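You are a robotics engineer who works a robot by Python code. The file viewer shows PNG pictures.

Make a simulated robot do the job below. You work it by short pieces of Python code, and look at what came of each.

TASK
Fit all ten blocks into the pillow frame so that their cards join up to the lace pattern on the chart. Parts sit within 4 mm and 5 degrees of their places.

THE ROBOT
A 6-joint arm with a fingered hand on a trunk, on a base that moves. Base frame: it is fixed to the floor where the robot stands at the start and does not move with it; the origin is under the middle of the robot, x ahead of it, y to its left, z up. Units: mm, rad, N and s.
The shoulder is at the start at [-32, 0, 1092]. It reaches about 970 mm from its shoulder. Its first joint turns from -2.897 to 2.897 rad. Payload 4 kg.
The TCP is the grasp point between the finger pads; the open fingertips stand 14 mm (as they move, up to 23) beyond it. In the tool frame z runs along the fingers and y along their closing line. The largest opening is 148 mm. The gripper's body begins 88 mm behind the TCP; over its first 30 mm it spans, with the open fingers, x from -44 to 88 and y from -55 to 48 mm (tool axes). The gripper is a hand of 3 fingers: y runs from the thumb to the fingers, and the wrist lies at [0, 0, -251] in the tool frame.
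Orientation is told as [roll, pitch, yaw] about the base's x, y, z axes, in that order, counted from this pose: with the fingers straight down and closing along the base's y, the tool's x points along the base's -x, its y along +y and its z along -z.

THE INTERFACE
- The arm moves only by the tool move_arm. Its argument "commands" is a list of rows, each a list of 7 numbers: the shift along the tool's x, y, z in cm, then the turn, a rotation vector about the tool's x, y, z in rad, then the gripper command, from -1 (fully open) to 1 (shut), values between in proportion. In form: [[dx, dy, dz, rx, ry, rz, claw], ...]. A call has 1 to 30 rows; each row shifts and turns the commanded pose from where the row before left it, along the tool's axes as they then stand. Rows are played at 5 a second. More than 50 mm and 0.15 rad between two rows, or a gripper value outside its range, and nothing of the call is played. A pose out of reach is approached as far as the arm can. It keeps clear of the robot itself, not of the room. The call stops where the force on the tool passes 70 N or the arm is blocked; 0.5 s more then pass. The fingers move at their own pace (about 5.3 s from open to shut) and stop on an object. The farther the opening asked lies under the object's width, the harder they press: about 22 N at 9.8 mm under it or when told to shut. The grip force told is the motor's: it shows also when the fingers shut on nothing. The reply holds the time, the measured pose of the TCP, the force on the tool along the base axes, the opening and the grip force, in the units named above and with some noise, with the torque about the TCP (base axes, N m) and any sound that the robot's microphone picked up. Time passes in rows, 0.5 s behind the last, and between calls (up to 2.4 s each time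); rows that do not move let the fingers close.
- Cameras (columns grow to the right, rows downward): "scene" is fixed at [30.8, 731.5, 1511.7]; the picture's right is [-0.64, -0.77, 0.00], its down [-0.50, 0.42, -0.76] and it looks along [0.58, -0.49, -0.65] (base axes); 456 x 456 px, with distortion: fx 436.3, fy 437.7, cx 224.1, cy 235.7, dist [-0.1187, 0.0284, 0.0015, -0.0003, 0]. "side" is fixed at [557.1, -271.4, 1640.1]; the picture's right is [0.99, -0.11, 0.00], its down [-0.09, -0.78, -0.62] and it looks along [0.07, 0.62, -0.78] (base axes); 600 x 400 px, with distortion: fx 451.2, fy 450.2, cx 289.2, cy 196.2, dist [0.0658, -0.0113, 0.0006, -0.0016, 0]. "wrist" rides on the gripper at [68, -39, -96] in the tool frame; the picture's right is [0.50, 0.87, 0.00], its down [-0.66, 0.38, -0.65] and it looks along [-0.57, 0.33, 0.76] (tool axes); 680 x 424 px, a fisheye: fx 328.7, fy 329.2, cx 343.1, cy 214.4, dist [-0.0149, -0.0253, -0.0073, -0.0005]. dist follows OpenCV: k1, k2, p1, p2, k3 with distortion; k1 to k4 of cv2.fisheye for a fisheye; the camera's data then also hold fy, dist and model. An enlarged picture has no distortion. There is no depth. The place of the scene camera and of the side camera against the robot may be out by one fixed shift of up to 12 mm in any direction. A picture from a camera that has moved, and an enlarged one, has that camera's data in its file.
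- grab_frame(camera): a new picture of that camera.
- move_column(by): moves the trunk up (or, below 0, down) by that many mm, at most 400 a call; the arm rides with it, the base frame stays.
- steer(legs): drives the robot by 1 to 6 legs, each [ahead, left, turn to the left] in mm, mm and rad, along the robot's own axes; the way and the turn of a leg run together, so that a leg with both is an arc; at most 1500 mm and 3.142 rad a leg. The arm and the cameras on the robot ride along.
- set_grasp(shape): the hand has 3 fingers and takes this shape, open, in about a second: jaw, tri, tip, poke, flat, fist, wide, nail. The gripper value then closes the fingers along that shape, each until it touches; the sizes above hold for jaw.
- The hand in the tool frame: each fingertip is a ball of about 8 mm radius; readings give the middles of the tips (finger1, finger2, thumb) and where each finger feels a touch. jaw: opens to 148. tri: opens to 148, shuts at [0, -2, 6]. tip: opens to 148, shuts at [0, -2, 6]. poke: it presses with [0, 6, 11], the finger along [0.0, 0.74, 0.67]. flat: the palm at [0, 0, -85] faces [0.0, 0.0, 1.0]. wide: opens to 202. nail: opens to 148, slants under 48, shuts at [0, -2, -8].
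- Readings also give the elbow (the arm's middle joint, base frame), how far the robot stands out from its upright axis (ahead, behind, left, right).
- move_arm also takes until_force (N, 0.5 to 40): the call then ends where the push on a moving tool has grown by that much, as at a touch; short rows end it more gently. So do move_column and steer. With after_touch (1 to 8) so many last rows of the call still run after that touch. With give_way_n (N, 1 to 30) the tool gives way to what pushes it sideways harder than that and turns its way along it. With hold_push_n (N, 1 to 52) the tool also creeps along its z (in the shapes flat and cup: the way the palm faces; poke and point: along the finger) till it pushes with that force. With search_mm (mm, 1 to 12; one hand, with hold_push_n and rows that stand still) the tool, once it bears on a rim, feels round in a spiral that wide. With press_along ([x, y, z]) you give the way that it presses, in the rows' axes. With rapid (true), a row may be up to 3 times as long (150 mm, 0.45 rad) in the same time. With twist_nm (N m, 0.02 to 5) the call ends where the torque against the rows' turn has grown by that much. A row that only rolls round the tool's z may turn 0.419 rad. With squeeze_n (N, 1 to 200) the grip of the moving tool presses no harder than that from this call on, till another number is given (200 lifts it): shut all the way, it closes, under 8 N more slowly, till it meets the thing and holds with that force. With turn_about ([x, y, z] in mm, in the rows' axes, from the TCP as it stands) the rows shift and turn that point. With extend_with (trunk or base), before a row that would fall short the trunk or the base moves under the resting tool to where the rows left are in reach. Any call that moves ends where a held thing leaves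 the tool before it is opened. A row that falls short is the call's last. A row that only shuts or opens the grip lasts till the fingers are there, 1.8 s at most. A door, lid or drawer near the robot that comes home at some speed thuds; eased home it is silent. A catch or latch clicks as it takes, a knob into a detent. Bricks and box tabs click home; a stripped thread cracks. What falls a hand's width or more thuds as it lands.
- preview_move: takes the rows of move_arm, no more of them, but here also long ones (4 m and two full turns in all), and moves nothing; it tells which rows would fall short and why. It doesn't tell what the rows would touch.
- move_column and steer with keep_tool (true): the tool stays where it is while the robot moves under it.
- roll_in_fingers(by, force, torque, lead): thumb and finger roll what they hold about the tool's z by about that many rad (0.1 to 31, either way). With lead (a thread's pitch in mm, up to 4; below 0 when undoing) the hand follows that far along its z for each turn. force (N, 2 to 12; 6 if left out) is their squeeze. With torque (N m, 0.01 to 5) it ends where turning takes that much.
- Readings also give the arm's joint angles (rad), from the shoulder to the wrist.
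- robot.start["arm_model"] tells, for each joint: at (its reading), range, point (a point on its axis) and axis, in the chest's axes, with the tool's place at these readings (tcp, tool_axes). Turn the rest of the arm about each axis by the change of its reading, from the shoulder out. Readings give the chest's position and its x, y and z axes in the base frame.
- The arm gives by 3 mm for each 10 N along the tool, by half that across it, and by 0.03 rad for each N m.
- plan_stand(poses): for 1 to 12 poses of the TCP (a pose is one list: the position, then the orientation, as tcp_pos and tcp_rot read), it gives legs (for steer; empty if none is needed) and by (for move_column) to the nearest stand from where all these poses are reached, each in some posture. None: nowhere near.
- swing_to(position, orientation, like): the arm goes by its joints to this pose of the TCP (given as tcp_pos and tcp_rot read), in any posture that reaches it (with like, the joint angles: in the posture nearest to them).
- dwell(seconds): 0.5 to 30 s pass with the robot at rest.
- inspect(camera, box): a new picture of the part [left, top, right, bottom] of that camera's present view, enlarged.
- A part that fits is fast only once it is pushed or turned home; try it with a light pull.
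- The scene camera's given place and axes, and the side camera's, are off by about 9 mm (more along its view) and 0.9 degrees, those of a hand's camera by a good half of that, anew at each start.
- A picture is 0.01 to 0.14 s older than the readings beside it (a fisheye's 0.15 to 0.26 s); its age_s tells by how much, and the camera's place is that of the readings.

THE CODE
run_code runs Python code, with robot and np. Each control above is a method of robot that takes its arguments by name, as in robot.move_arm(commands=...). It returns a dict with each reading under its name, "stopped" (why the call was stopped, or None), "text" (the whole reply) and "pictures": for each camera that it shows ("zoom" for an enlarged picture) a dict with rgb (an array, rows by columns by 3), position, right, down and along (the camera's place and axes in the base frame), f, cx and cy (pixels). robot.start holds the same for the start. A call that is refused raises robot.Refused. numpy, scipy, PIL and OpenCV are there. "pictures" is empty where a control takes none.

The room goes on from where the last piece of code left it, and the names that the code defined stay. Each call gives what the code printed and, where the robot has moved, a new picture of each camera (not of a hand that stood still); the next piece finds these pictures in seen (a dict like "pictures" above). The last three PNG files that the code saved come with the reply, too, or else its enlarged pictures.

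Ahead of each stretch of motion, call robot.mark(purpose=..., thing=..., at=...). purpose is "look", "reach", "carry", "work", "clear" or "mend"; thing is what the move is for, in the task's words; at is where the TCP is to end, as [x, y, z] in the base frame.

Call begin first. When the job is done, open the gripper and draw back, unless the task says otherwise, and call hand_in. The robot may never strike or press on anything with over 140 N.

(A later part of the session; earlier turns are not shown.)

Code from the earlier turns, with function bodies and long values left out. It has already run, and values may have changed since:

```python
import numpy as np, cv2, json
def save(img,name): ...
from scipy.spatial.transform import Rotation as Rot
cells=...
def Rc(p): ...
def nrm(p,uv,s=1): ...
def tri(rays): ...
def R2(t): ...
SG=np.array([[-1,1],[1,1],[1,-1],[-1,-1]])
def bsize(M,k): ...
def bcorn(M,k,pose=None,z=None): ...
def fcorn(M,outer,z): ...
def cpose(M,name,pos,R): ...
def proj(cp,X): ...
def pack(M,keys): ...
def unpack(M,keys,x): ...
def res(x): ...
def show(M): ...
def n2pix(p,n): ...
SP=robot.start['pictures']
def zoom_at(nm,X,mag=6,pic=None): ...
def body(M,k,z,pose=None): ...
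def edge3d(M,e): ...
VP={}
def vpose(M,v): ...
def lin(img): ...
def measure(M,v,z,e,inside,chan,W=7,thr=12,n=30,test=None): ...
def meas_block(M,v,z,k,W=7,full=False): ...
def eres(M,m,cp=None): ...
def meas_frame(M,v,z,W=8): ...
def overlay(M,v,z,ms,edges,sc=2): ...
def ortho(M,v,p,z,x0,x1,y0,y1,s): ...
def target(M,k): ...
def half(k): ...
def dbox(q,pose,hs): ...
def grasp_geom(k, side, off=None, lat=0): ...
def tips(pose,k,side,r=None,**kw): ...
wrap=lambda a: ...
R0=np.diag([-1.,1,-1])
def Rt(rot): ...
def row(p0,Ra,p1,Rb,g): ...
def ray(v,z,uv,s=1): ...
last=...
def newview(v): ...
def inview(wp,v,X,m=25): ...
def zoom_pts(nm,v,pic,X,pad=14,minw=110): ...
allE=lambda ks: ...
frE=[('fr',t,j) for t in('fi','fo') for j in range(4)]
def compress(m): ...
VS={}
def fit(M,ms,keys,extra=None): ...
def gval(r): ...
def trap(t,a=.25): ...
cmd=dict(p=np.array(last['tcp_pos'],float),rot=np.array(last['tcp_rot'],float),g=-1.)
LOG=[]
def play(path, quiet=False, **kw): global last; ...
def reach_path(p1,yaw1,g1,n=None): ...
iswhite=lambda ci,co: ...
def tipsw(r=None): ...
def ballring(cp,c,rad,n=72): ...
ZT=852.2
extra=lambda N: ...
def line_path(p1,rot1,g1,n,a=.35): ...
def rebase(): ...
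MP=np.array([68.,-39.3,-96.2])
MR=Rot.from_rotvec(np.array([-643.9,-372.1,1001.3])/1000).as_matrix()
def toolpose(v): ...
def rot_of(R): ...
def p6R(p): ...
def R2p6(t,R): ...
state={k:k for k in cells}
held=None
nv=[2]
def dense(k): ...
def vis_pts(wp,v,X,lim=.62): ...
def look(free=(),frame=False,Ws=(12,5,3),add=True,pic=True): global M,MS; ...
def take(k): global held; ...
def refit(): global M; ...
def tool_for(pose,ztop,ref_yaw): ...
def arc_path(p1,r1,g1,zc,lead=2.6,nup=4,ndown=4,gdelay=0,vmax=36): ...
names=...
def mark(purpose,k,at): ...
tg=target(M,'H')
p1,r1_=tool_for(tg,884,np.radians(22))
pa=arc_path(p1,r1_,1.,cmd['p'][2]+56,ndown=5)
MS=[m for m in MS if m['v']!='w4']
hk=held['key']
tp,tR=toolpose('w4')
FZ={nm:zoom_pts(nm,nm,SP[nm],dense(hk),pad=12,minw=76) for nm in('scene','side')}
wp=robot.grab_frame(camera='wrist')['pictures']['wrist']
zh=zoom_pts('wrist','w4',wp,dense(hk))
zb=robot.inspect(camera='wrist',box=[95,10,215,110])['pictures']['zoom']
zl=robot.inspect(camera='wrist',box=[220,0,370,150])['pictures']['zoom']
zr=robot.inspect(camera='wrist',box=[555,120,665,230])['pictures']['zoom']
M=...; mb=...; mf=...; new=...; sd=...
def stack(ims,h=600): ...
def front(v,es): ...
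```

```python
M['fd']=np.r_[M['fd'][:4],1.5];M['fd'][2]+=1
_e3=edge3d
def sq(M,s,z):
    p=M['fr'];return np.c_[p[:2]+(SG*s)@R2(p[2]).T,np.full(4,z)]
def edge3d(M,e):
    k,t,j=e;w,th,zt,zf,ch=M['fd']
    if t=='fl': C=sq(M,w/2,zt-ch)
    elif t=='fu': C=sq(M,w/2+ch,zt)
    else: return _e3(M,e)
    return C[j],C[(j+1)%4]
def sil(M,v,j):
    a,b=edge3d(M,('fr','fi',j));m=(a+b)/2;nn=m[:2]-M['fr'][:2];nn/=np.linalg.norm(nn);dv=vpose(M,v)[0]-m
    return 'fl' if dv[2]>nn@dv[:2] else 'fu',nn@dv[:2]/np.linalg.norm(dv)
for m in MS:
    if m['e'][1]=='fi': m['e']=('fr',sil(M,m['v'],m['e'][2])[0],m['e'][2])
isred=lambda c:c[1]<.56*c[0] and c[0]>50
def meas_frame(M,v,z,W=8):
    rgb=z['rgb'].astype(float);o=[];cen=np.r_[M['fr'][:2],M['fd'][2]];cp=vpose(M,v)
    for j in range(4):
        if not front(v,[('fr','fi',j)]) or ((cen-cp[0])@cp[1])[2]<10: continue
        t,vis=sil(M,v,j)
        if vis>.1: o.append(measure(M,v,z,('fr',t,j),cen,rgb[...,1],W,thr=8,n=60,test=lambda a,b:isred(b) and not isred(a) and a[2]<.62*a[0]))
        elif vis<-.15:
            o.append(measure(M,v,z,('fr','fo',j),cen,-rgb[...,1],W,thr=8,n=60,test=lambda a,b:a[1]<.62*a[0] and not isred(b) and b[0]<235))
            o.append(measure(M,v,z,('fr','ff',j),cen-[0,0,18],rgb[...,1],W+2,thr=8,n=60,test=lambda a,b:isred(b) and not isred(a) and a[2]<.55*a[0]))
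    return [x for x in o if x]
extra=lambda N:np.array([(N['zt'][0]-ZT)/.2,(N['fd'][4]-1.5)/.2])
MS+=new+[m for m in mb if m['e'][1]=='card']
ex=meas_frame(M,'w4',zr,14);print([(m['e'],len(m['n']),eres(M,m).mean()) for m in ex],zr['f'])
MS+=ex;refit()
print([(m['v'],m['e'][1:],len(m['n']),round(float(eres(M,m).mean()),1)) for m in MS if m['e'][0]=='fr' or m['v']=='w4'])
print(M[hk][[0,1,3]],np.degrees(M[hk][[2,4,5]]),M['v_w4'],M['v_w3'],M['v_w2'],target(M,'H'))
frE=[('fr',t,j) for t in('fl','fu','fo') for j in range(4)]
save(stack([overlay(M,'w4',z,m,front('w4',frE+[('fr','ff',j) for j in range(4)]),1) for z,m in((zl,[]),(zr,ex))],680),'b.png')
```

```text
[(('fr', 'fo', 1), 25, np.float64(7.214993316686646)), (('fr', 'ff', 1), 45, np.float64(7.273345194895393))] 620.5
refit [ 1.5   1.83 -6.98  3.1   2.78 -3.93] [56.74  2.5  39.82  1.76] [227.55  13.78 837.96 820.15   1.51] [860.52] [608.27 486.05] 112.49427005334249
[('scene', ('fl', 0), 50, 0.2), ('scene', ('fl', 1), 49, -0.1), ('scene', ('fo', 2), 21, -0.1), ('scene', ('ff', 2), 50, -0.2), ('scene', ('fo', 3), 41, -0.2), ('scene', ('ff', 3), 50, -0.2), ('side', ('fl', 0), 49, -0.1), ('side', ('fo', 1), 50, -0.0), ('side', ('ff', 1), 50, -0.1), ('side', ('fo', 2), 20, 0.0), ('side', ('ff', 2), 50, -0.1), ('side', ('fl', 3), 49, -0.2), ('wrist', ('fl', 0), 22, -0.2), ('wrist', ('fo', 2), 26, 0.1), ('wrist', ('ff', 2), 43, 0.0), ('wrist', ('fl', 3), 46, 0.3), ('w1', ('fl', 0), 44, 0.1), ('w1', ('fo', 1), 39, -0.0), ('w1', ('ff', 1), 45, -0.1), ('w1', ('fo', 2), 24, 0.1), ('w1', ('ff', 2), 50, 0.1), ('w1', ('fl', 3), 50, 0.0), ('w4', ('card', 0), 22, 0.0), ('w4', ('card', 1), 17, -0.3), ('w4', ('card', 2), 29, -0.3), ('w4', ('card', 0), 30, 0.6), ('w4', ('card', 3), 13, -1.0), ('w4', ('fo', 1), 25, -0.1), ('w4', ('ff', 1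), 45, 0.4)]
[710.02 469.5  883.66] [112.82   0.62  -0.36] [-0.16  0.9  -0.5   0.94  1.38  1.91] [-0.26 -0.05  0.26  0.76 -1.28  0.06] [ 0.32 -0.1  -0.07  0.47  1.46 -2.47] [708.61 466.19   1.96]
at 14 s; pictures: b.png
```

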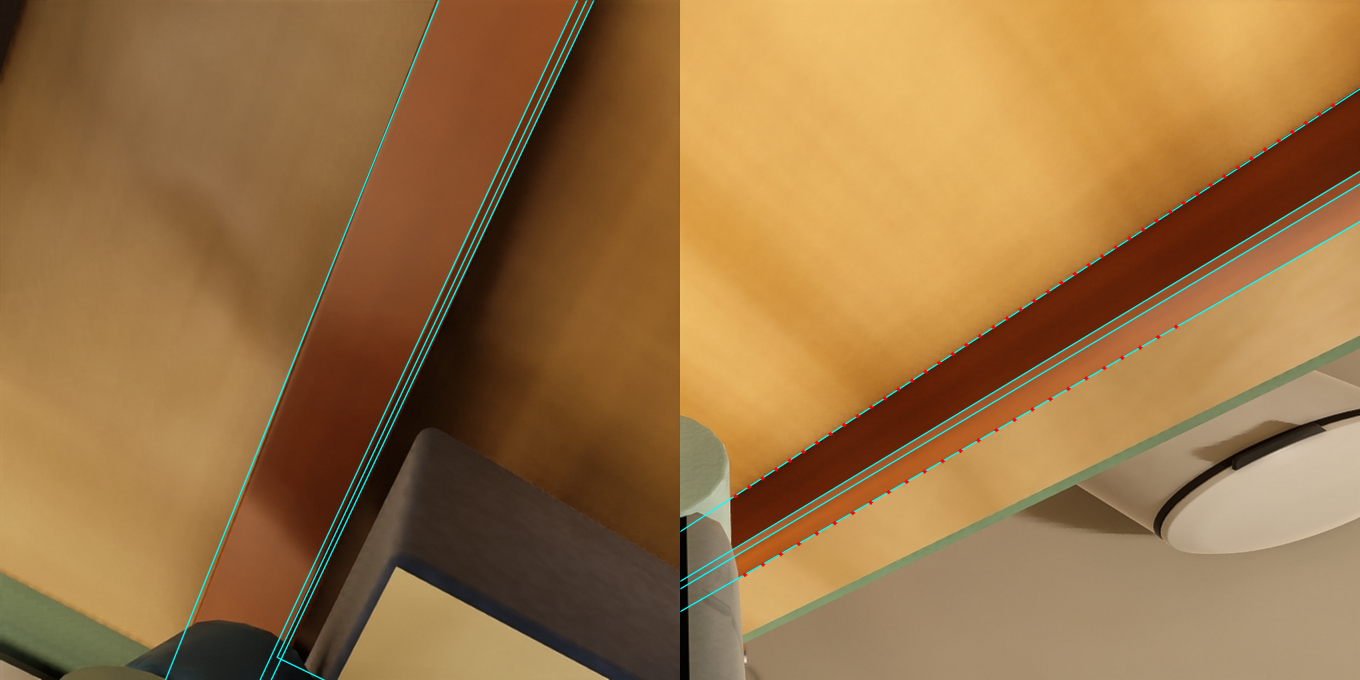

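```python
def cost(M,ms): return np.sqrt(np.mean(np.concatenate([np.clip(eres(M,dict(m,n=compress(m))),-2,2)**2 for m in ms])))
M0=dict(M);MS0=MS
for cam_ in('wrist','scene','side'):
    for s_ in(-.004,0,.004):
        M=dict(M0);MS=[dict(v=m['v'],e=m['e'],f=m['f'],n=m['n']*(1+s_*(VP[m['v']][0]==cam_))) for m in MS0]
        refit();print(cam_,s_,round(cost(M,MS),4),M[hk][[0,1,3]],np.degrees(M[hk][[2,4,5]]),M[hk][:2]-target(M,'H')[:2])
M=M0;MS=MS0
```

```text
refit [ 1.41  1.39 -7.34  2.15  2.76 -3.81] [56.57  2.48 39.71  1.74] [226.99  13.7  838.01 820.21   1.49] [860.52] [608.39 485.67] 112.47837235841776
wrist -0.004 0.287 [709.85 469.18 883.58] [112.81   0.65  -0.38] [1.42 3.34]
refit [ 1.5   1.83 -6.98  3.1   2.78 -3.93] [56.74  2.5  39.82  1.76] [227.55  13.78 837.96 820.15   1.51] [860.52] [608.27 486.05] 112.4942848211159
wrist 0 0.2695 [710.02 469.5  883.66] [112.82   0.62  -0.36] [1.42 3.31]
refit [ 1.59  2.27 -6.61  4.03  2.81 -4.04] [56.9   2.51 39.94  1.77] [228.11  13.85 837.9  820.07   1.53] [860.52] [608.15 486.41] 112.5110042962026
wrist 0.004 0.2791 [710.2  469.81 883.74] [112.83   0.58  -0.34] [1.42 3.28]
refit [ 1.47  1.81 -6.95  3.1   2.83 -3.87] [56.72  2.5  39.81  1.76] [227.59  13.76 837.91 820.08   1.51] [860.52] [608.27 486.09] 112.49163689280077
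scene -0.004 0.2711 [710.02 469.52 883.62] [112.79   0.6   -0.38] [1.44 3.29]
refit [ 1.5   1.83 -6.98  3.1   2.78 -3.93] [56.74  2.5  39.82  1.76] [227.55  13.78 837.96 820.15   1.51] [860.52] [608.27 486.05] 112.4942848211159
scene 0 0.2695 [710.02 469.5  883.66] [112.82   0.62  -0.36] [1.42 3.31]
refit [ 1.54  1.86 -7.01  3.1   2.73 -3.99] [56.75  2.5  39.84  1.76] [227.52  13.79 838.   820.2    1.5 ] [860.52] [608.27 486.  ] 112.49766348427102
scene 0.004 0.272 [710.03 469.47 883.7 ] [112.85   0.64  -0.35] [1.39 3.33]
refit [ 1.52  1.85 -6.94  3.16  2.72 -4.02] [56.75  2.51 39.82  1.76] [227.49  13.71 837.94 820.08   1.51] [860.52] [608.33 485.97] 112.49115899815133
side -0.004 0.2732 [710.02 469.43 883.65] [112.81   0.58  -0.34] [1.34 3.33]
refit [ 1.5   1.83 -6.98  3.1   2.78 -3.93] [56.74  2.5  39.82  1.76] [227.55  13.78 837.96 820.15   1.51] [860.52] [608.27 486.05] 112.4942848211159
side 0 0.2695 [710.02 469.5  883.66] [112.82   0.62  -0.36] [1.42 3.31]
refit [ 1.49  1.83 -7.02  3.04  2.84 -3.84] [56.73  2.49 39.83  1.75] [227.61  13.84 837.97 820.21   1.51] [860.52] [608.2  486.12] 112.49639301476326
side 0.004 0.2724 [710.03 469.57 883.67] [112.83   0.67  -0.39] [1.5 3.3]
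at 14 s; pictures: none, as the robot has not moved
```

```python
def lower_path(tg,ztop,dth=None,free=5.,step=4.5):
    p=M[held['key']];dth=wrap(tg[2]-p[2]) if dth is None else dth
    arm=-(Rt(cmd['rot'])@held['t'])[:2]
    d=tg[:2]-p[:2]+R2(dth)@arm-arm;dz=ztop-p[3]
    zs=[-free*.25,-free*.6,-free*1.1];n=max(1,int(np.ceil((zs[-1]-dz)/step)));zs+=list(np.linspace(zs[-1],dz,n+1)[1:])
    print('correct',d,np.degrees(dth),dz)
    return [(cmd['p']+np.r_[d*min(1,.65*(i+1)),z],cmd['rot']+[0,0,dth*min(1,.65*(i+1))],cmd['g']) for i,z in enumerate(zs)]
def look(free=(),frame=True,Ws=(12,6,3),add=True,pic=True,fixed=True):
    global M,MS
    nv[0]+=1;v='w%d'%nv[0];wp=newview(v);VS['v_'+v]=np.array([.6,.6,.6,1.5,1.5,1.5])
    ks=[s for s in state.values() if s];free=list(free);ex=None
    if held:
        hk=held['k']+'h'+v;tp,tR=toolpose(v);M[hk]=R2p6(tp+tR@held['t'],tR@held['R']);ks.append(hk);free.append(hk);h0=M[hk].copy()
        ex=lambda N:(N[hk]-h0)/np.array([4,4,.05,2,.02,.02])
    ZZ={}
    for k in ks:
        X=vis_pts(wp,v,dense(k))
        if len(X)>=8 and len(front(v,allE([k])))==4: ZZ[k]=zoom_pts('wrist',v,wp,X,pad=14)
    FZ={}
    if frame:
        for j in range(4):
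            X=vis_pts(wp,v,np.linspace(*edge3d(M,('fr','fi',j)),20),.62)
            if len(X)>=5: FZ[j]=zoom_pts('wrist',v,wp,X,pad=25)
    XZ={(nm,k):zoom_pts(nm,nm,SP[nm],dense(k),pad=10,minw=70) for nm in('scene','side') for k in free} if fixed else {}
    for W in Ws:
        new=[]
        for k,z in ZZ.items(): new+=meas_block(M,v,z,k,int(max(3,W*z['f']/1000*(2 if k in free and W>6 else 1))))
        if W<=6:
            for j,z in FZ.items(): new+=[m for m in meas_frame(M,v,z,int(max(4,W*z['f']/1000))) if m['e'][2]==j and len(m['n'])>9]
        for (nm,k),z in XZ.items():
            if W<=6 or k not in ZZ: new+=meas_block(M,nm,z,k,min(W,8))
        M,sd=fit(M,new,['v_'+v]+free,ex)
    bad=[m for m in new if np.abs(eres(M,m)).mean()>1.2];new=[m for m in new if np.abs(eres(M,m)).mean()<=1.2]
    M,sd=fit(M,new,['v_'+v]+free,ex)
    tp,tR=toolpose(v)
    print(v,'edges',{k:sum(m['e'][0]==k and m['v']==v for m in new) for k in list(ZZ)+['fr']},'fixed',sum(m['v']!=v for m in new),'bad',[(m['v'],m['e']) for m in bad],'rms %.2f'%np.std(np.concatenate([eres(M,m) for m in new])))
    print(' tool seen',tp,rot_of(tR)*1000,'seen-cmd',tp-cmd['p'],wrap(rot_of(tR)-cmd['rot'])*1000,'v',M['v_'+v])
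    if held:
        p=M[hk];held.update(t=tR.T@(p[[0,1,3]]-tp),R=tR.T@p6R(p),key=hk)
        print(' held',p[[0,1,3]],'deg',np.degrees(p[[2,4,5]]),'in tool',held['t'],'sd',sd[hk][[0,1,3]] if sd else None,'off',off(hk))
    for k in free:
        if len(M[k])==3: print(' ',k,M[k][:2],np.degrees(M[k][2]),'off',off(k))
    if add: MS+=[m for m in new if len(M[m['e'][0]])==3]
    if pic:
        z=robot.inspect(camera='wrist',box=[170,30,520,380])['pictures']['zoom']
        ims=[overlay(M,v,z,[],front(v,allE(ZZ)+frE),1)]
        ims+=[overlay(M,nm,z,[],allE([k]),1) for (nm,k),z in XZ.items() if k==free[-1]]
        save(stack(ims,560),'a.png')
    return v,tp,tR
def off(k):
    t=target(M,k[0]);return np.r_[R2(-t[2])@(M[k][:2]-t[:2]),np.degrees(wrap(M[k][2]-t[2]))]
play(lower_path(target(M,'H'),859.5,dth=np.radians(-.12)),until_force=4);v,tp,tR=look()
```

```text
correct [-1.46 -3.33] -0.12 -24.160262491100752
STOPPED stopped in row 6: the force on the tool changed by as much as was asked; the commanded pose now lies on the row's line, as far along as the tool got
t: 15.4
tcp_pos: [717.9, 441.6, 869.6]
tcp_rot: [0.005, -0.003, 0.394]
force: [-0.5, 0.3, -1.0]
moment: [0.0, 0.02, -0.01]
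finger_gap: 60.0
grasp_force: 10.3
fingertips: [[34.0, 20.1, 6.8], [-32.4, 20.0, 6.3], [0.1, -35.8, 4.2]]
touch: [[27.3, 19.4, 5.7], [-27.4, 19.4, 5.6], [-0.3, -30.8, 5.9]]
joint angles: [-0.106, 0.724, 0.0, 1.346, -0.016, 0.909, -1.517]
joints allow a turn about the tool's z of: [4.538, -1.396]
robot x, y, heading: [195.8, 191.1, 0.341]
chest position: [138.1, 171.3, 1097.4]
stopped in row 6: the force on the tool changed by as much as was asked; the commanded pose now lies on the row's line, as far along as the tool got
meas-cmd [0. 0. 0.] [-0.96 -2.5   1.13]
w5 edges {'B': 2, 'Hhw5': 3, 'fr': 2} fixed 5 bad [] rms 0.17
 tool seen [719.43 442.51 868.61] [  3.97  -5.97 393.19] seen-cmd [ 1.53  0.91 -0.99] [-1.99 -5.47  0.32] v [-0.86  1.19  1.9  -0.75 -1.8   0.33]
 held [708.79 465.98 873.96] deg [112.43  -0.16  -0.65] in tool [ 0.81 25.77 -5.25] sd [0.17 0.09 0.21] off [-0.27 -0.09 -0.07]
at 15 s; pictures: scene, wrist, side, a.png
```

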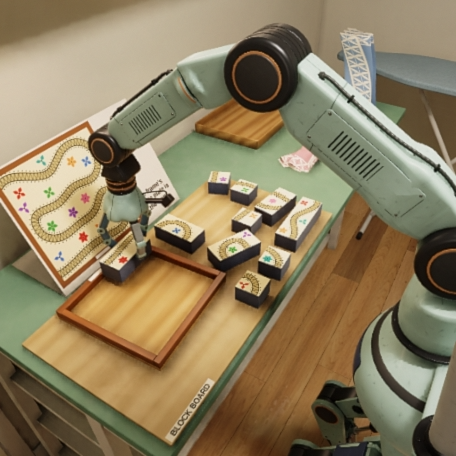

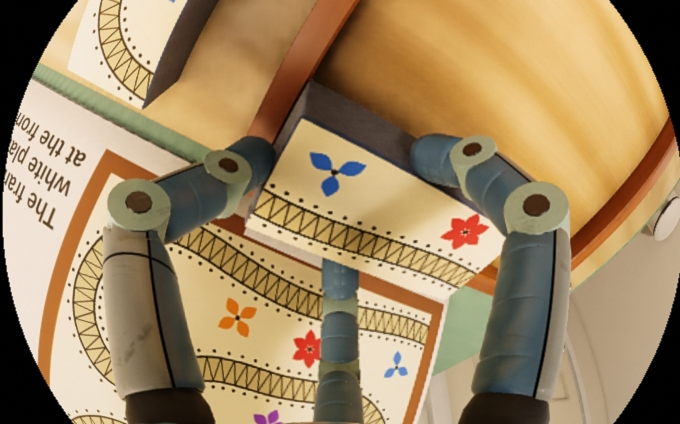

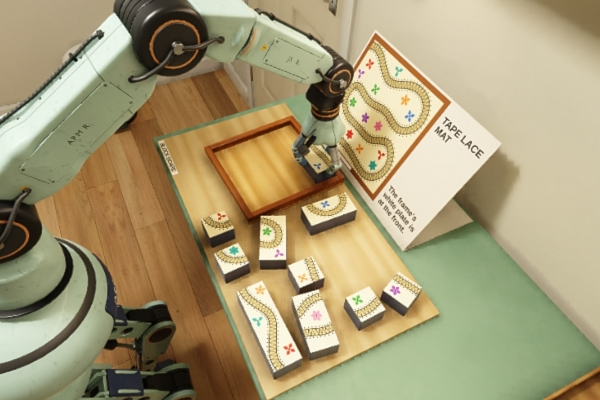

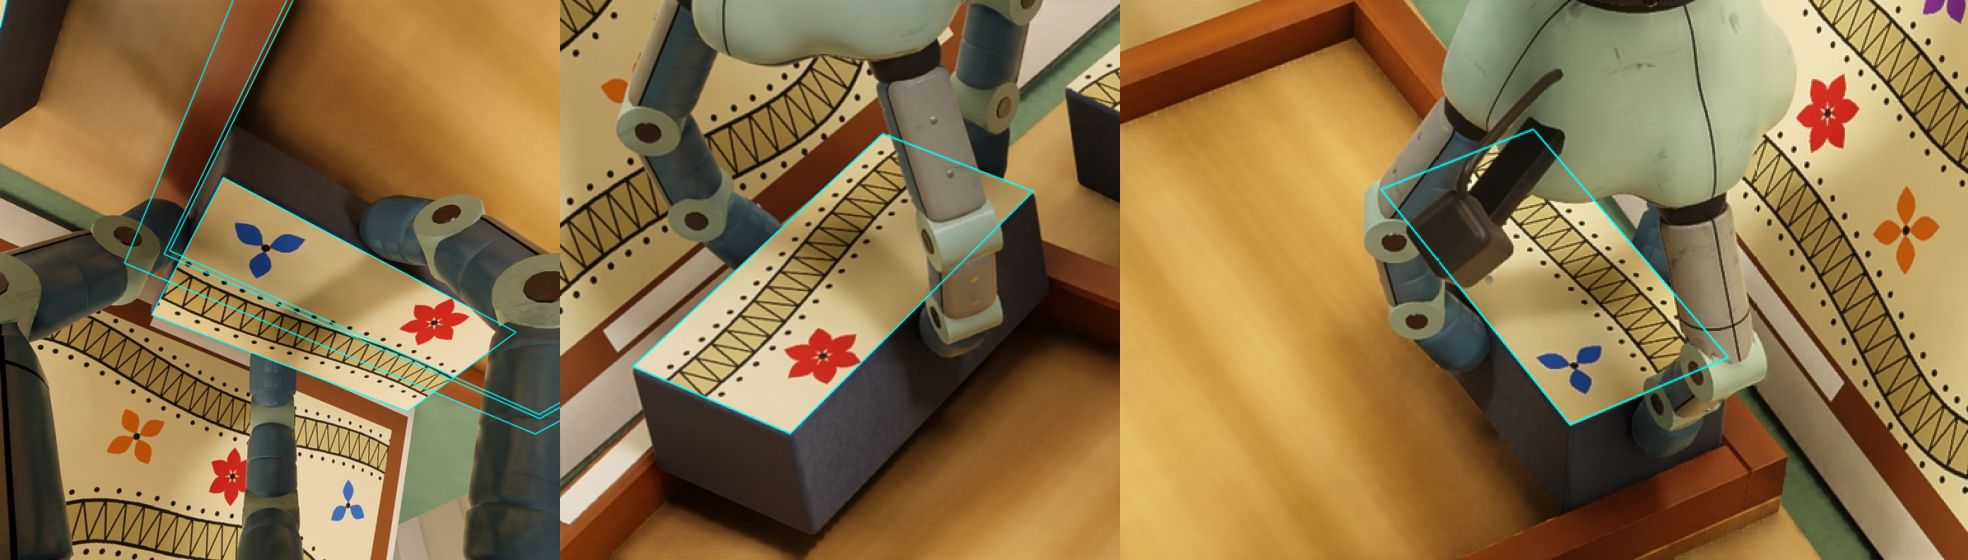

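```python
cmd['p']=np.array([718.05,440.81,869.1])
def play(path,**kw):
    global last
    rows=[];p,R=cmd['p'],Rt(cmd['rot']);pts=[(cmd['p'],cmd['rot'])]
    for q,rot,g in path:
        Rb=Rt(rot);rows.append([float(v) for v in row(p,R,q,Rb,g)]);p,R=np.array(q,float),Rb;pts.append((p,np.array(rot,float)))
    pv=robot.preview_move(commands=rows)['text']
    if not pv.startswith('every'): raise RuntimeError(pv)
    last=robot.move_arm(commands=rows,**kw);LOG.append(last)
    cmd.update(p=p,rot=np.array(path[-1][1],float),g=path[-1][2])
    if last['stopped']:
        c=[(a[0]+(b[0]-a[0])*t,a[1]+(b[1]-a[1])*t) for a,b in zip(pts,pts[1:]) for t in np.linspace(0,1,30)]
        cmd['p'],cmd['rot']=min(c,key=lambda x:np.linalg.norm(x[0]-last['tcp_pos']))
    print(' | '.join(l for l in last['text'].split('\n') if not l.startswith(('elbow','trunk','stands','chest','shape','robot x','joints allow'))))
    print('meas-cmd',np.array(last['tcp_pos'])-cmd['p'],wrap(np.array(last['tcp_rot'])-cmd['rot'])*1000)
    return last
d=R2(M['fr'][2])@[.2,.1]
play([(cmd['p']+np.r_[d,z],cmd['rot'],1.) for z in(-4,-8.5,-12,-14.3)],until_force=5);v,tp,tR=look()
```

```text
t: 16.5 | tcp_pos: [718.0, 441.4, 856.0] | tcp_rot: [0.005, -0.004, 0.394] | force: [0.2, 1.1, 3.2] | moment: [0.03, 0.06, 0.0] | finger_gap: 59.7 | grasp_force: 10.0 | fingertips: [[34.0, 20.1, 6.8], [-32.4, 20.0, 6.3], [0.6, -36.1, 6.2]] | touch: [[27.8, 19.6, 5.2], [-27.6, 19.9, 6.0], [0.4, -30.7, 6.0]] | joint angles: [-0.106, 0.745, 0.0, 1.351, -0.014, 0.883, -1.517]
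meas-cmd [0.12 0.44 1.2 ] [-0.96 -3.5   1.13]
w6 edges {'B': 3, 'Hhw6': 3, 'fr': 3} fixed 5 bad [] rms 0.49
 tool seen [718.62 442.01 855.89] [  5.41  -7.18 394.78] seen-cmd [0.74 1.06 1.09] [-0.55 -6.68  1.91] v [-0.44  1.52 -0.78  0.12 -0.12 -0.86]
 held [707.82 465.77 861.24] deg [112.57  -0.16  -0.64] in tool [ 0.79 26.11 -5.22] sd [0.16 0.09 0.21] off [-0.08  0.88  0.07]
at 16 s; pictures: scene, wrist, side, a.png
```

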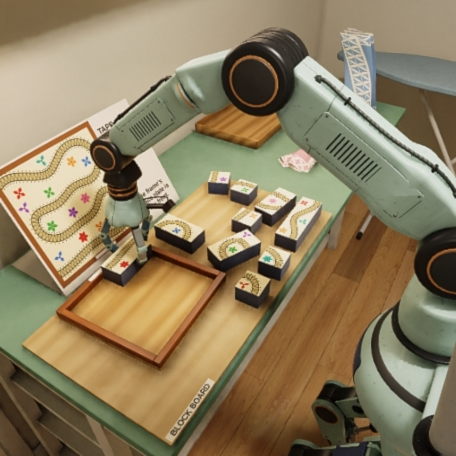

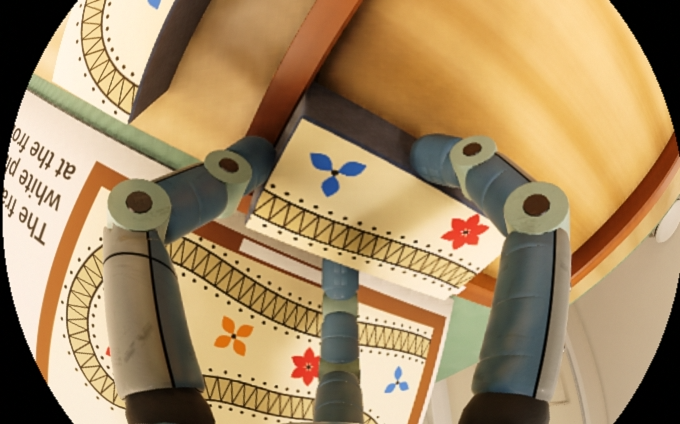

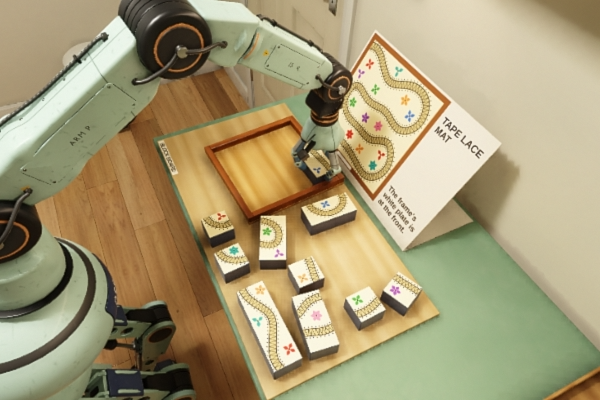

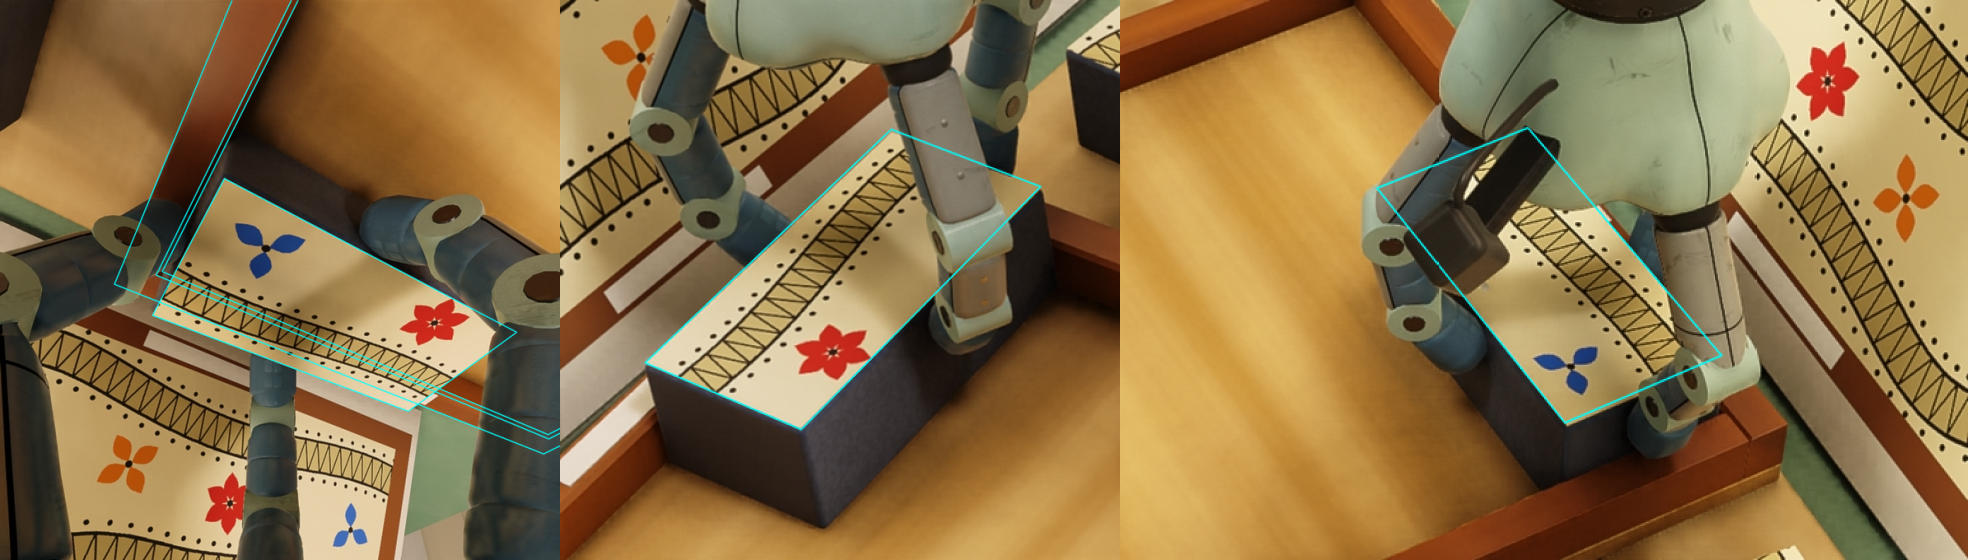

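```python
def half(k): return (np.array(cells[k[0]][2:])*M['dim'][0]-1.2)/2
def clearance(c,z,yaw,r,skip=()):
    out={}
    for j,s in state.items():
        if s is None or j in skip: continue
        zt=ZT if len(s)==1 else M['zp'][0];best=99
        for i in range(3):
            a=yaw-np.pi/2+i*2*np.pi/3;u=np.array([np.cos(a),np.sin(a)])
            for t in np.linspace(0,1,6):
                d=dbox(c+u*(r+15*t),M[s],half(j));h=z-6+13*t-zt
                best=min(best,(np.hypot(max(d,0),max(h,0)) if max(d,h)>0 else max(d,h))-9)
        if best<10: out[j]=round(float(best),1)
    return out
c,yaw,_=tips(M['I'],'I',0,off=-1.5);yaw=wrap(yaw)
print(clearance(c,ZT-3,yaw,48,'I'))
def release(k,shift=(0,0),r=48):
    global held
    d=R2(M['fr'][2])@np.array(shift,float);p=cmd['p']+np.r_[d,0]
    pre=([(p,cmd['rot'].copy(),1.)] if np.any(shift) else [])+[(p,cmd['rot'].copy(),gval(r))]
    M[k+'p']=M[held['key']][:3]+np.r_[d,0];state[k]=k+'p';held=None
    return pre
def then(pre,fn,*a,**kw):
    keep=dict(cmd);cmd.update(p=pre[-1][0],rot=pre[-1][1],g=pre[-1][2])
    try: return pre+fn(*a,**kw)
    finally: cmd.update(keep)
mark('clear','H',cmd['p']+[0,0,35])
pre=release('H',(-.2,-.9));play(then(pre,line_path,pre[-1][0]+[0,0,35],cmd['rot'],gval(48),3))
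mark('reach','I',[*c,ZT-3])
play(arc_path([*c,ZT+30],[0,0,yaw],gval(48),905,lead=0,nup=5,ndown=8))
v,tp,tR=look(free=['Hp'])
```

```text
{'C': 5.4, 'E': -2.3}
t: 18.4 | tcp_pos: [717.8, 439.5, 887.8] | tcp_rot: [0.005, -0.004, 0.394] | force: [-0.5, -0.1, -0.2] | moment: [0.0, -0.02, -0.01] | finger_gap: 80.2 | grasp_force: 0.1 | fingertips: [[41.9, 23.8, 6.1], [-42.2, 24.0, 6.1], [0.1, -47.4, 6.3]] | joint angles: [-0.106, 0.693, 0.0, 1.346, -0.016, 0.941, -1.517]
meas-cmd [-0.99 -1.62 -2.  ] [-0.96 -3.5   1.13]
t: 23.8 | tcp_pos: [644.7, 164.6, 880.0] | tcp_rot: [-0.003, 0.001, -2.823] | force: [0.2, -0.1, 0.4] | moment: [0.02, -0.01, 0.0] | finger_gap: 80.2 | grasp_force: 0.1 | fingertips: [[41.9, 23.8, 6.1], [-42.2, 24.0, 6.1], [0.1, -47.4, 6.3]] | joint angles: [0.379, 0.442, 0.0, 1.897, 0.096, 0.658, 1.136]
meas-cmd [-1.86  1.07 -2.2 ] [-3.    1.   -3.15]
w7 edges {'A': 4, 'C': 3, 'D': 3, 'E': 4, 'G': 4, 'I': 4, 'J': 1, 'fr': 0} fixed 4 bad [] rms 0.27
 tool seen [645.5  164.97 880.22] [   -1.32    -2.38 -2808.7 ] seen-cmd [-1.06  1.44 -1.98] [-1.32 -2.38 11.15] v [ -1.61  -0.47  -0.8   -0.14   7.23 -11.62]
  Hp [708.57 465.96] 112.47720896607241 off [-0.2   0.12 -0.02]
at 24 s; pictures: scene, wrist, side, a.png
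```

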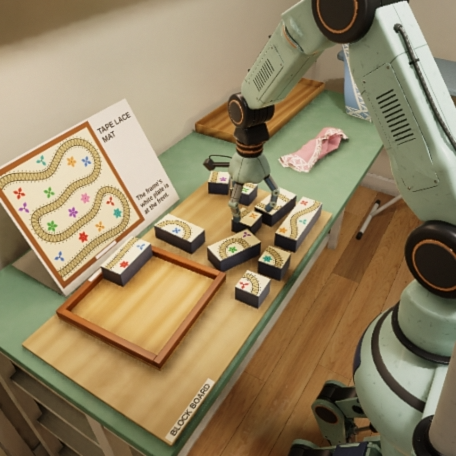

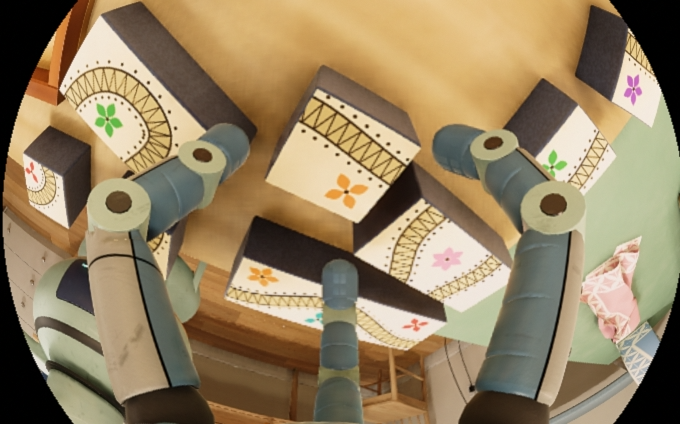

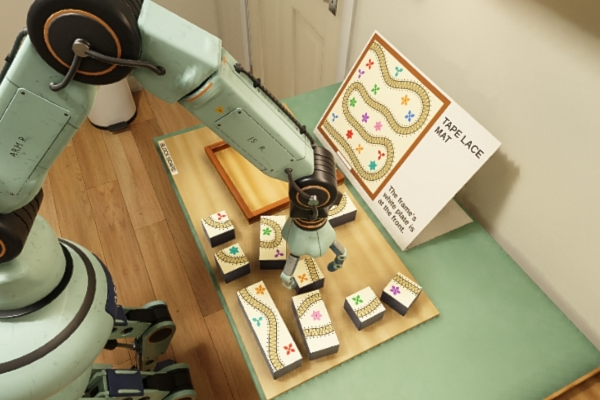

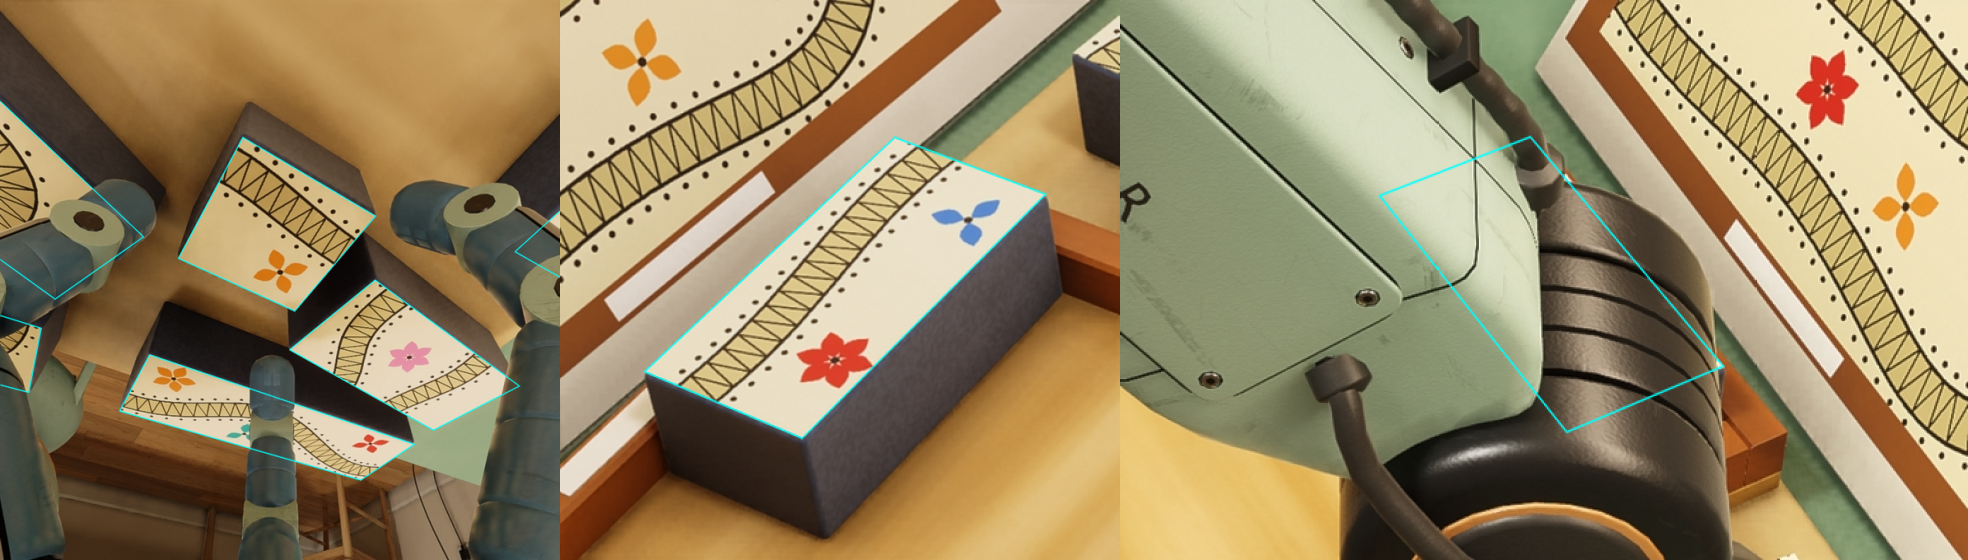

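```python
MS=[m for m in MS if m['v']!='w7']
v,tp,tR=look(pic=False)
x=robot.grab_frame(camera='wrist');print(x['text'],x['taken'],x['pictures']['wrist']['age_s'])
for o in(-1.5,0,1.5,3):
    for r in(45,46,48):
        c,yaw,_=tips(M['I'],'I',0,off=o);print(o,r,[clearance(c,ZT-dz,yaw,r,'I') for dz in(3,1.5,0)])
save(np.zeros((8,8,3)),'a.png')
```

```text
w8 edges {'A': 4, 'C': 3, 'D': 3, 'E': 4, 'G': 4, 'I': 4, 'J': 1, 'fr': 0} fixed 0 bad [] rms 0.29
 tool seen [645.5  164.97 880.22] [   -1.33    -2.38 -2808.7 ] seen-cmd [-1.06  1.44 -1.98] [-1.33 -2.38 11.15] v [ -1.61  -0.47  -0.8   -0.14   7.22 -11.62]
taken  0.209
-1.5 45 [{'C': 6.6, 'E': -1.3}, {'C': 7.1, 'E': -0.7}, {'C': 7.6, 'E': -0.1}]
-1.5 46 [{'C': 6.2, 'E': -1.6}, {'C': 6.7, 'E': -1.2}, {'C': 7.3, 'E': -0.5}]
-1.5 48 [{'C': 5.4, 'E': -2.3}, {'C': 5.9, 'E': -1.9}, {'C': 6.5, 'E': -1.1}]
0 45 [{'C': 6.0, 'E': -0.1}, {'C': 6.5, 'E': 0.7}, {'C': 7.1, 'E': 1.2}]
0 46 [{'C': 5.6, 'E': -0.3}, {'C': 6.1, 'E': 0.2}, {'C': 6.7, 'E': 0.8}]
0 48 [{'C': 4.8, 'E': -0.9}, {'C': 5.3, 'E': -0.5}, {'C': 6.0, 'E': 0.1}]
1.5 45 [{'C': 5.4, 'E': 1.2}, {'C': 5.9, 'E': 1.9}, {'C': 6.5, 'E': 2.6}]
1.5 46 [{'C': 5.0, 'E': 1.0}, {'C': 5.5, 'E': 1.6}, {'C': 6.2, 'E': 2.1}]
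1.5 48 [{'C': 4.2, 'E': 0.5}, {'C': 4.8, 'E': 0.9}, {'C': 5.4, 'E': 1.4}]
3 45 [{'C': 4.8, 'E': 2.6}, {'C': 5.3, 'E': 3.2}, {'C': 6.0, 'E': 4.0}]
3 46 [{'C': 4.4, 'E': 2.3}, {'C': 5.0, 'E': 3.0}, {'C': 5.6, 'E': 3.5}]
3 48 [{'C': 3.7, 'E': 2.0}, {'C': 4.2, 'E': 2.3}, {'C': 4.9, 'E': 2.8}]
at 24 s; pictures: a.png
```

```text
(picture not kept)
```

```python
for k in M:
    if k.startswith('v_w') and k not in('v_wrist',): VS[k]=np.array([.9,.9,.9,2.5,5,6])
import inspect as _i
_nv=newview
VSD=np.array([.9,.9,.9,2.5,5,6])
class VSdict(dict):
    def __setitem__(s,k,v): dict.__setitem__(s,k,VSD)
VS=VSdict(VS)
refit();tp,tR=toolpose(v)
def grip(k,c,yaw,z,r,sq=10,n=4):
    # go down from the hover, corrected by what the wrist camera saw
    dp=np.r_[c,z]-tp;dy=wrap(yaw-rot_of(tR)[2])
    p=line_path(cmd['p']+dp,cmd['rot']+[0,0,dy],gval(r),n)
    play(p+[(p[-1][0],p[-1][1],1.)]*2,squeeze_n=sq)
    global held
    P=M[state[k]];R=Rt([0,0,yaw])
    held=dict(k=k,t=R.T@(np.r_[P[:2],ZT]-np.r_[c,z]),R=R.T@Rot.from_euler('z',P[2]).as_matrix());state[k]=None
c,yaw,_=tips(M['I'],'I',0,off=2.5)
grip('I',c,yaw,ZT-2,46)
v,tp,tR=look(frame=False,fixed=False)
```

```text
refit [ 0.79  1.93 -6.88  3.34  2.73 -4.76] [56.68  2.5  39.79  1.74] [227.36  13.74 837.99 820.18   1.52] [859.97] [607.9  485.13] 112.5373769252403
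t: 28.1 | tcp_pos: [647.0, 167.0, 849.4] | tcp_rot: [-0.001, 0.001, -2.829] | force: [0.0, -0.1, 0.0] | mean force: [0.32, -0.22, -0.3] | moment: [-0.02, -0.02, -0.03] | finger_gap: 43.2 | grasp_force: 10.0 | fingertips: [[33.2, 18.0, 5.3], [-33.3, 17.9, 4.8], [0.0, -15.7, 3.8]] | touch: [[27.6, 18.2, 5.0], [-28.0, 19.3, 5.0], [-0.3, -10.1, 4.6]] | joint angles: [0.368, 0.503, 0.0, 1.904, 0.103, 0.59, 1.145]
meas-cmd [ 1.2   0.67 -2.86] [-1.    1.    0.81]
w9 edges {'A': 4, 'C': 2, 'D': 4, 'E': 1, 'J': 3, 'Ihw9': 2, 'fr': 0} fixed 0 bad [('w9', ('E', 'card', 3))] rms 0.36
 tool seen [645.1  166.17 848.79] [    0.79    -1.58 -2829.34] seen-cmd [-0.7  -0.15 -3.47] [ 0.79 -1.58  0.47] v [ 0.31  0.87 -0.37  1.25  0.71 -1.47]
 held [645.32 163.89 852.26] deg [106.97   1.24   1.4 ] in tool [-0.5   2.25 -3.47] sd [1.36 3.82 1.12] off [-339.4   173.59   -5.56]
at 28 s; pictures: scene, wrist, side, a.png
```

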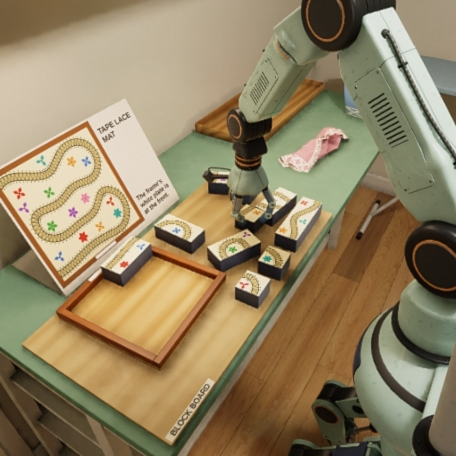

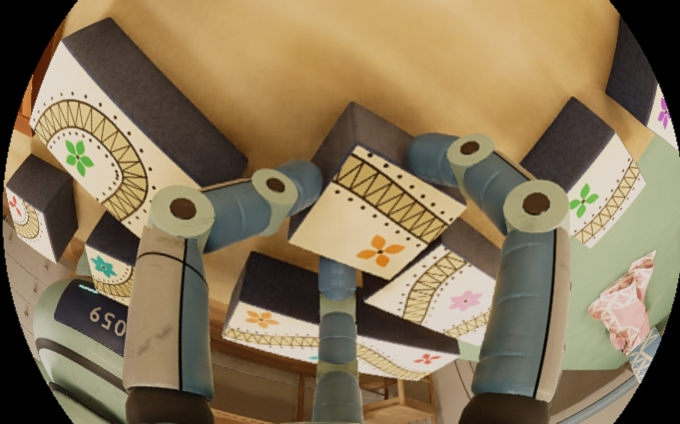

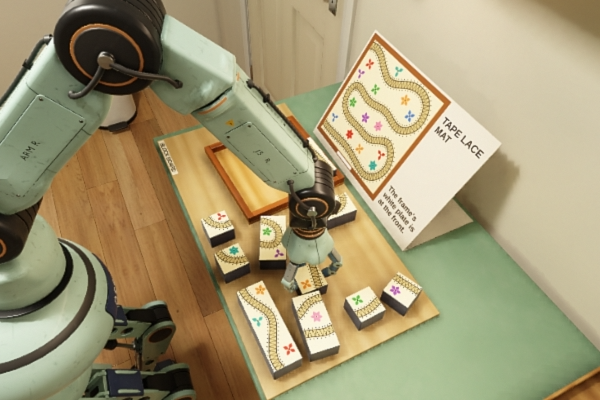

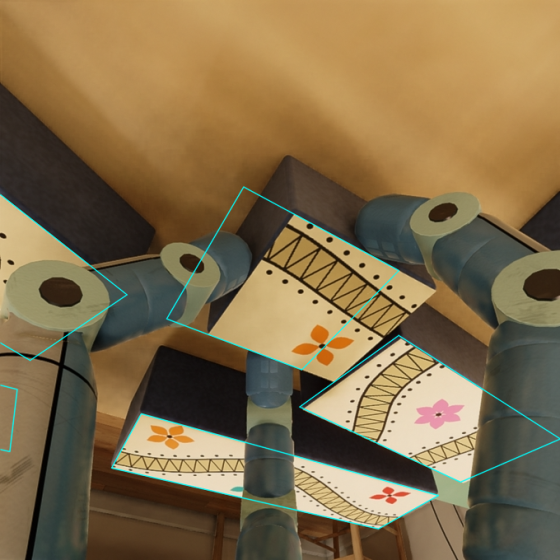

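```python
MS=[m for m in MS if m['v']!='w9']
def moved(k):
    # give a block that was nudged a new pose name, so that old pictures keep the old one
    old=state[k];new=old+'0' if len(old)==1 or old[1]=='0' else old+'p'
    M[new]=M[old].copy();state[k]=new;return new
held['t']=np.array([0,17.7,-3.5]);e=moved('E')
v,tp,tR=look(free=[e],frame=False,fixed=True);print(M['E'],M[e])
```

```text
w10 edges {'A': 4, 'C': 2, 'D': 4, 'E0': 3, 'J': 3, 'Ihw10': 4, 'fr': 0} fixed 16 bad [] rms 0.25
 tool seen [645.06 166.22 848.79] [    1.13    -1.56 -2829.24] seen-cmd [-0.74 -0.1  -3.47] [ 1.13 -1.56  0.57] v [ 0.21  0.85 -0.38  1.1   1.01 -1.34]
 held [650.34 149.78 853.01] deg [106.73   1.83   0.53] in tool [-0.03 17.28 -4.2 ] sd [0.04 0.04 0.05] off [-354.36  174.36   -5.8 ]
  E0 [648.2   60.55] -169.12600093414963 off [-435.95  125.51   78.34]
[648.11  62.62  -2.96] [648.2   60.55  -2.95]
at 28 s; pictures: a.png
```

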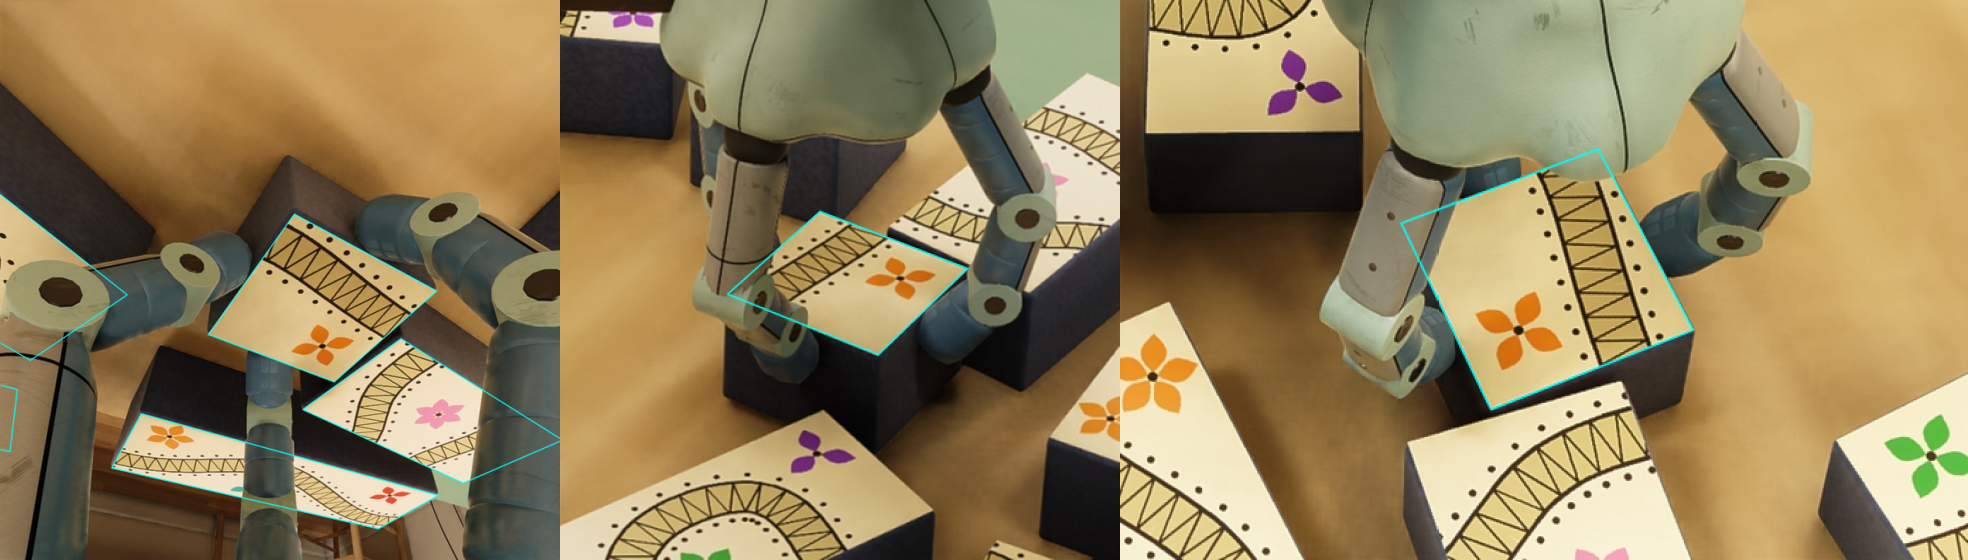

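```python
def arc_path(p1,r1,g1,zc,lead=2.6,nup=4,ndown=4,tail=0,vmax=40):
    p0=cmd['p'];r0=cmd['rot'];p1=np.array(p1,float);r1=np.array(r1,float)
    m=max(abs(r1[2]-r0[2])/.148/.85,np.linalg.norm((p1-p0)[:2])/vmax/.7,4);n=int(np.ceil(m+lead+tail));m=n-lead-tail
    out=[]
    for i in range(1,n+1):
        t=(i-lead)/m
        z=p0[2]+(zc-p0[2])*trap(i/nup,.4)+(p1[2]-zc)*trap((i-(n-ndown))/ndown,.45)
        out.append((np.r_[(p0+(p1-p0)*trap(t,.3))[:2],z],r0+(r1-r0)*trap(t,.15),g1))
    return out
def perim(pose,hs,n=8):
    C=pose[:2]+(SG*hs)@R2(pose[2]).T
    return np.concatenate([np.linspace(C[j],C[(j+1)%4],n,endpoint=False) for j in range(4)])
def path_clear(path):
    pts=[(cmd['p'],cmd['rot'])]+[(a,b) for a,b,_ in path];out={}
    for a,b in zip(pts,pts[1:]):
        for t in(.33,.66,1):
            p=a[0]+(b[0]-a[0])*t;R=Rt(a[1]+(b[1]-a[1])*t);q=R2p6(p+R@held['t'],R@held['R']);hs=half(held['k']);PP=perim(q,hs)
            for j,s in state.items():
                if s is None or np.linalg.norm(M[s][:2]-q[:2])>190: continue
                d=min(min(dbox(x,M[s],half(j)) for x in PP),min(dbox(x,q,hs) for x in perim(M[s],half(j),1)))
                h=q[3]-40-(M['zp'][0] if s.endswith('p') else ZT);out[j]=min(out.get(j,99),round(float(np.hypot(max(d,0),max(h,0))),1))
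            dd=np.array([dbox(x,M['fr'],np.ones(2)*M['fd'][0]/2) for x in PP]);d=np.maximum(np.abs(dd-7)-7,0).min()
            out['fr']=min(out.get('fr',99),round(float(np.hypot(d,max(q[3]-40-M['fd'][2],0))),1))
    return {k:x for k,x in out.items() if x<12}
def carry(k,yaw_deg,ofs,ztop,zc=912,go=True,**kw):
    tg=target(M,k);pf,_=tool_for(tg,M['zp'][0],np.radians(yaw_deg));tg[:2]+=R2(tg[2])@np.array(ofs,float)
    p1,r1=tool_for(tg,ztop,np.radians(yaw_deg))
    pa=arc_path(p1,r1,cmd['g'],zc+held['t'][2],**kw);print(len(pa),'rows; clearance',path_clear(pa))
    if go:
        mark('carry',k,pf);play(pa)
refit()
carry('I',-158,(5,2),885,tail=2.5,lead=3)
v,tp,tR=look()
```

```text
refit [ 0.86  2.07 -6.94  3.51  2.77 -4.88] [56.71  2.51 39.79  1.76] [227.41  13.74 837.96 820.15   1.51] [859.94] [607.92 485.24] 112.53923509665724
20 rows; clearance {'E': 0.7, 'fr': 7.6, 'H': 6.8}
t: 32.6 | tcp_pos: [664.0, 562.9, 879.1] | tcp_rot: [0.032, 0.002, -2.727] | force: [0.1, 0.2, -0.4] | moment: [0.01, 0.0, 0.01] | finger_gap: 41.4 | grasp_force: 9.4 | fingertips: [[32.8, 16.7, 5.4], [-33.7, 18.5, 6.6], [0.3, -16.8, 4.7]] | touch: [[28.2, 16.7, 6.1], [-27.9, 18.1, 6.0], [0.4, -11.0, 5.1]] | joint angles: [-0.339, 0.771, 0.0, 1.234, -0.099, 0.997, 1.883]
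meas-cmd [-1.   -0.67 -1.11] [-2.32  4.51  1.  ]
w11 edges {'A': 3, 'B': 2, 'C': 4, 'D': 3, 'E0': 0, 'F': 4, 'G': 2, 'Hp': 1, 'J': 4, 'Ihw11': 4, 'fr': 5} fixed 8 bad [] rms 0.38
 tool seen [665.43 562.95 877.77] [   33.74     0.3  -2729.3 ] seen-cmd [ 0.43 -0.62 -2.45] [-0.57  2.8  -1.29] v [ 0.64 -1.48 -1.55 -0.99  0.04  1.03]
 held [671.94 547.89 882.31] deg [112.6   -0.81  -0.39] in tool [-0.06 16.55 -3.99] sd [0.05 0.06 0.05] off [4.98 1.92 0.06]
at 33 s; pictures: scene, wrist, side, a.png
```

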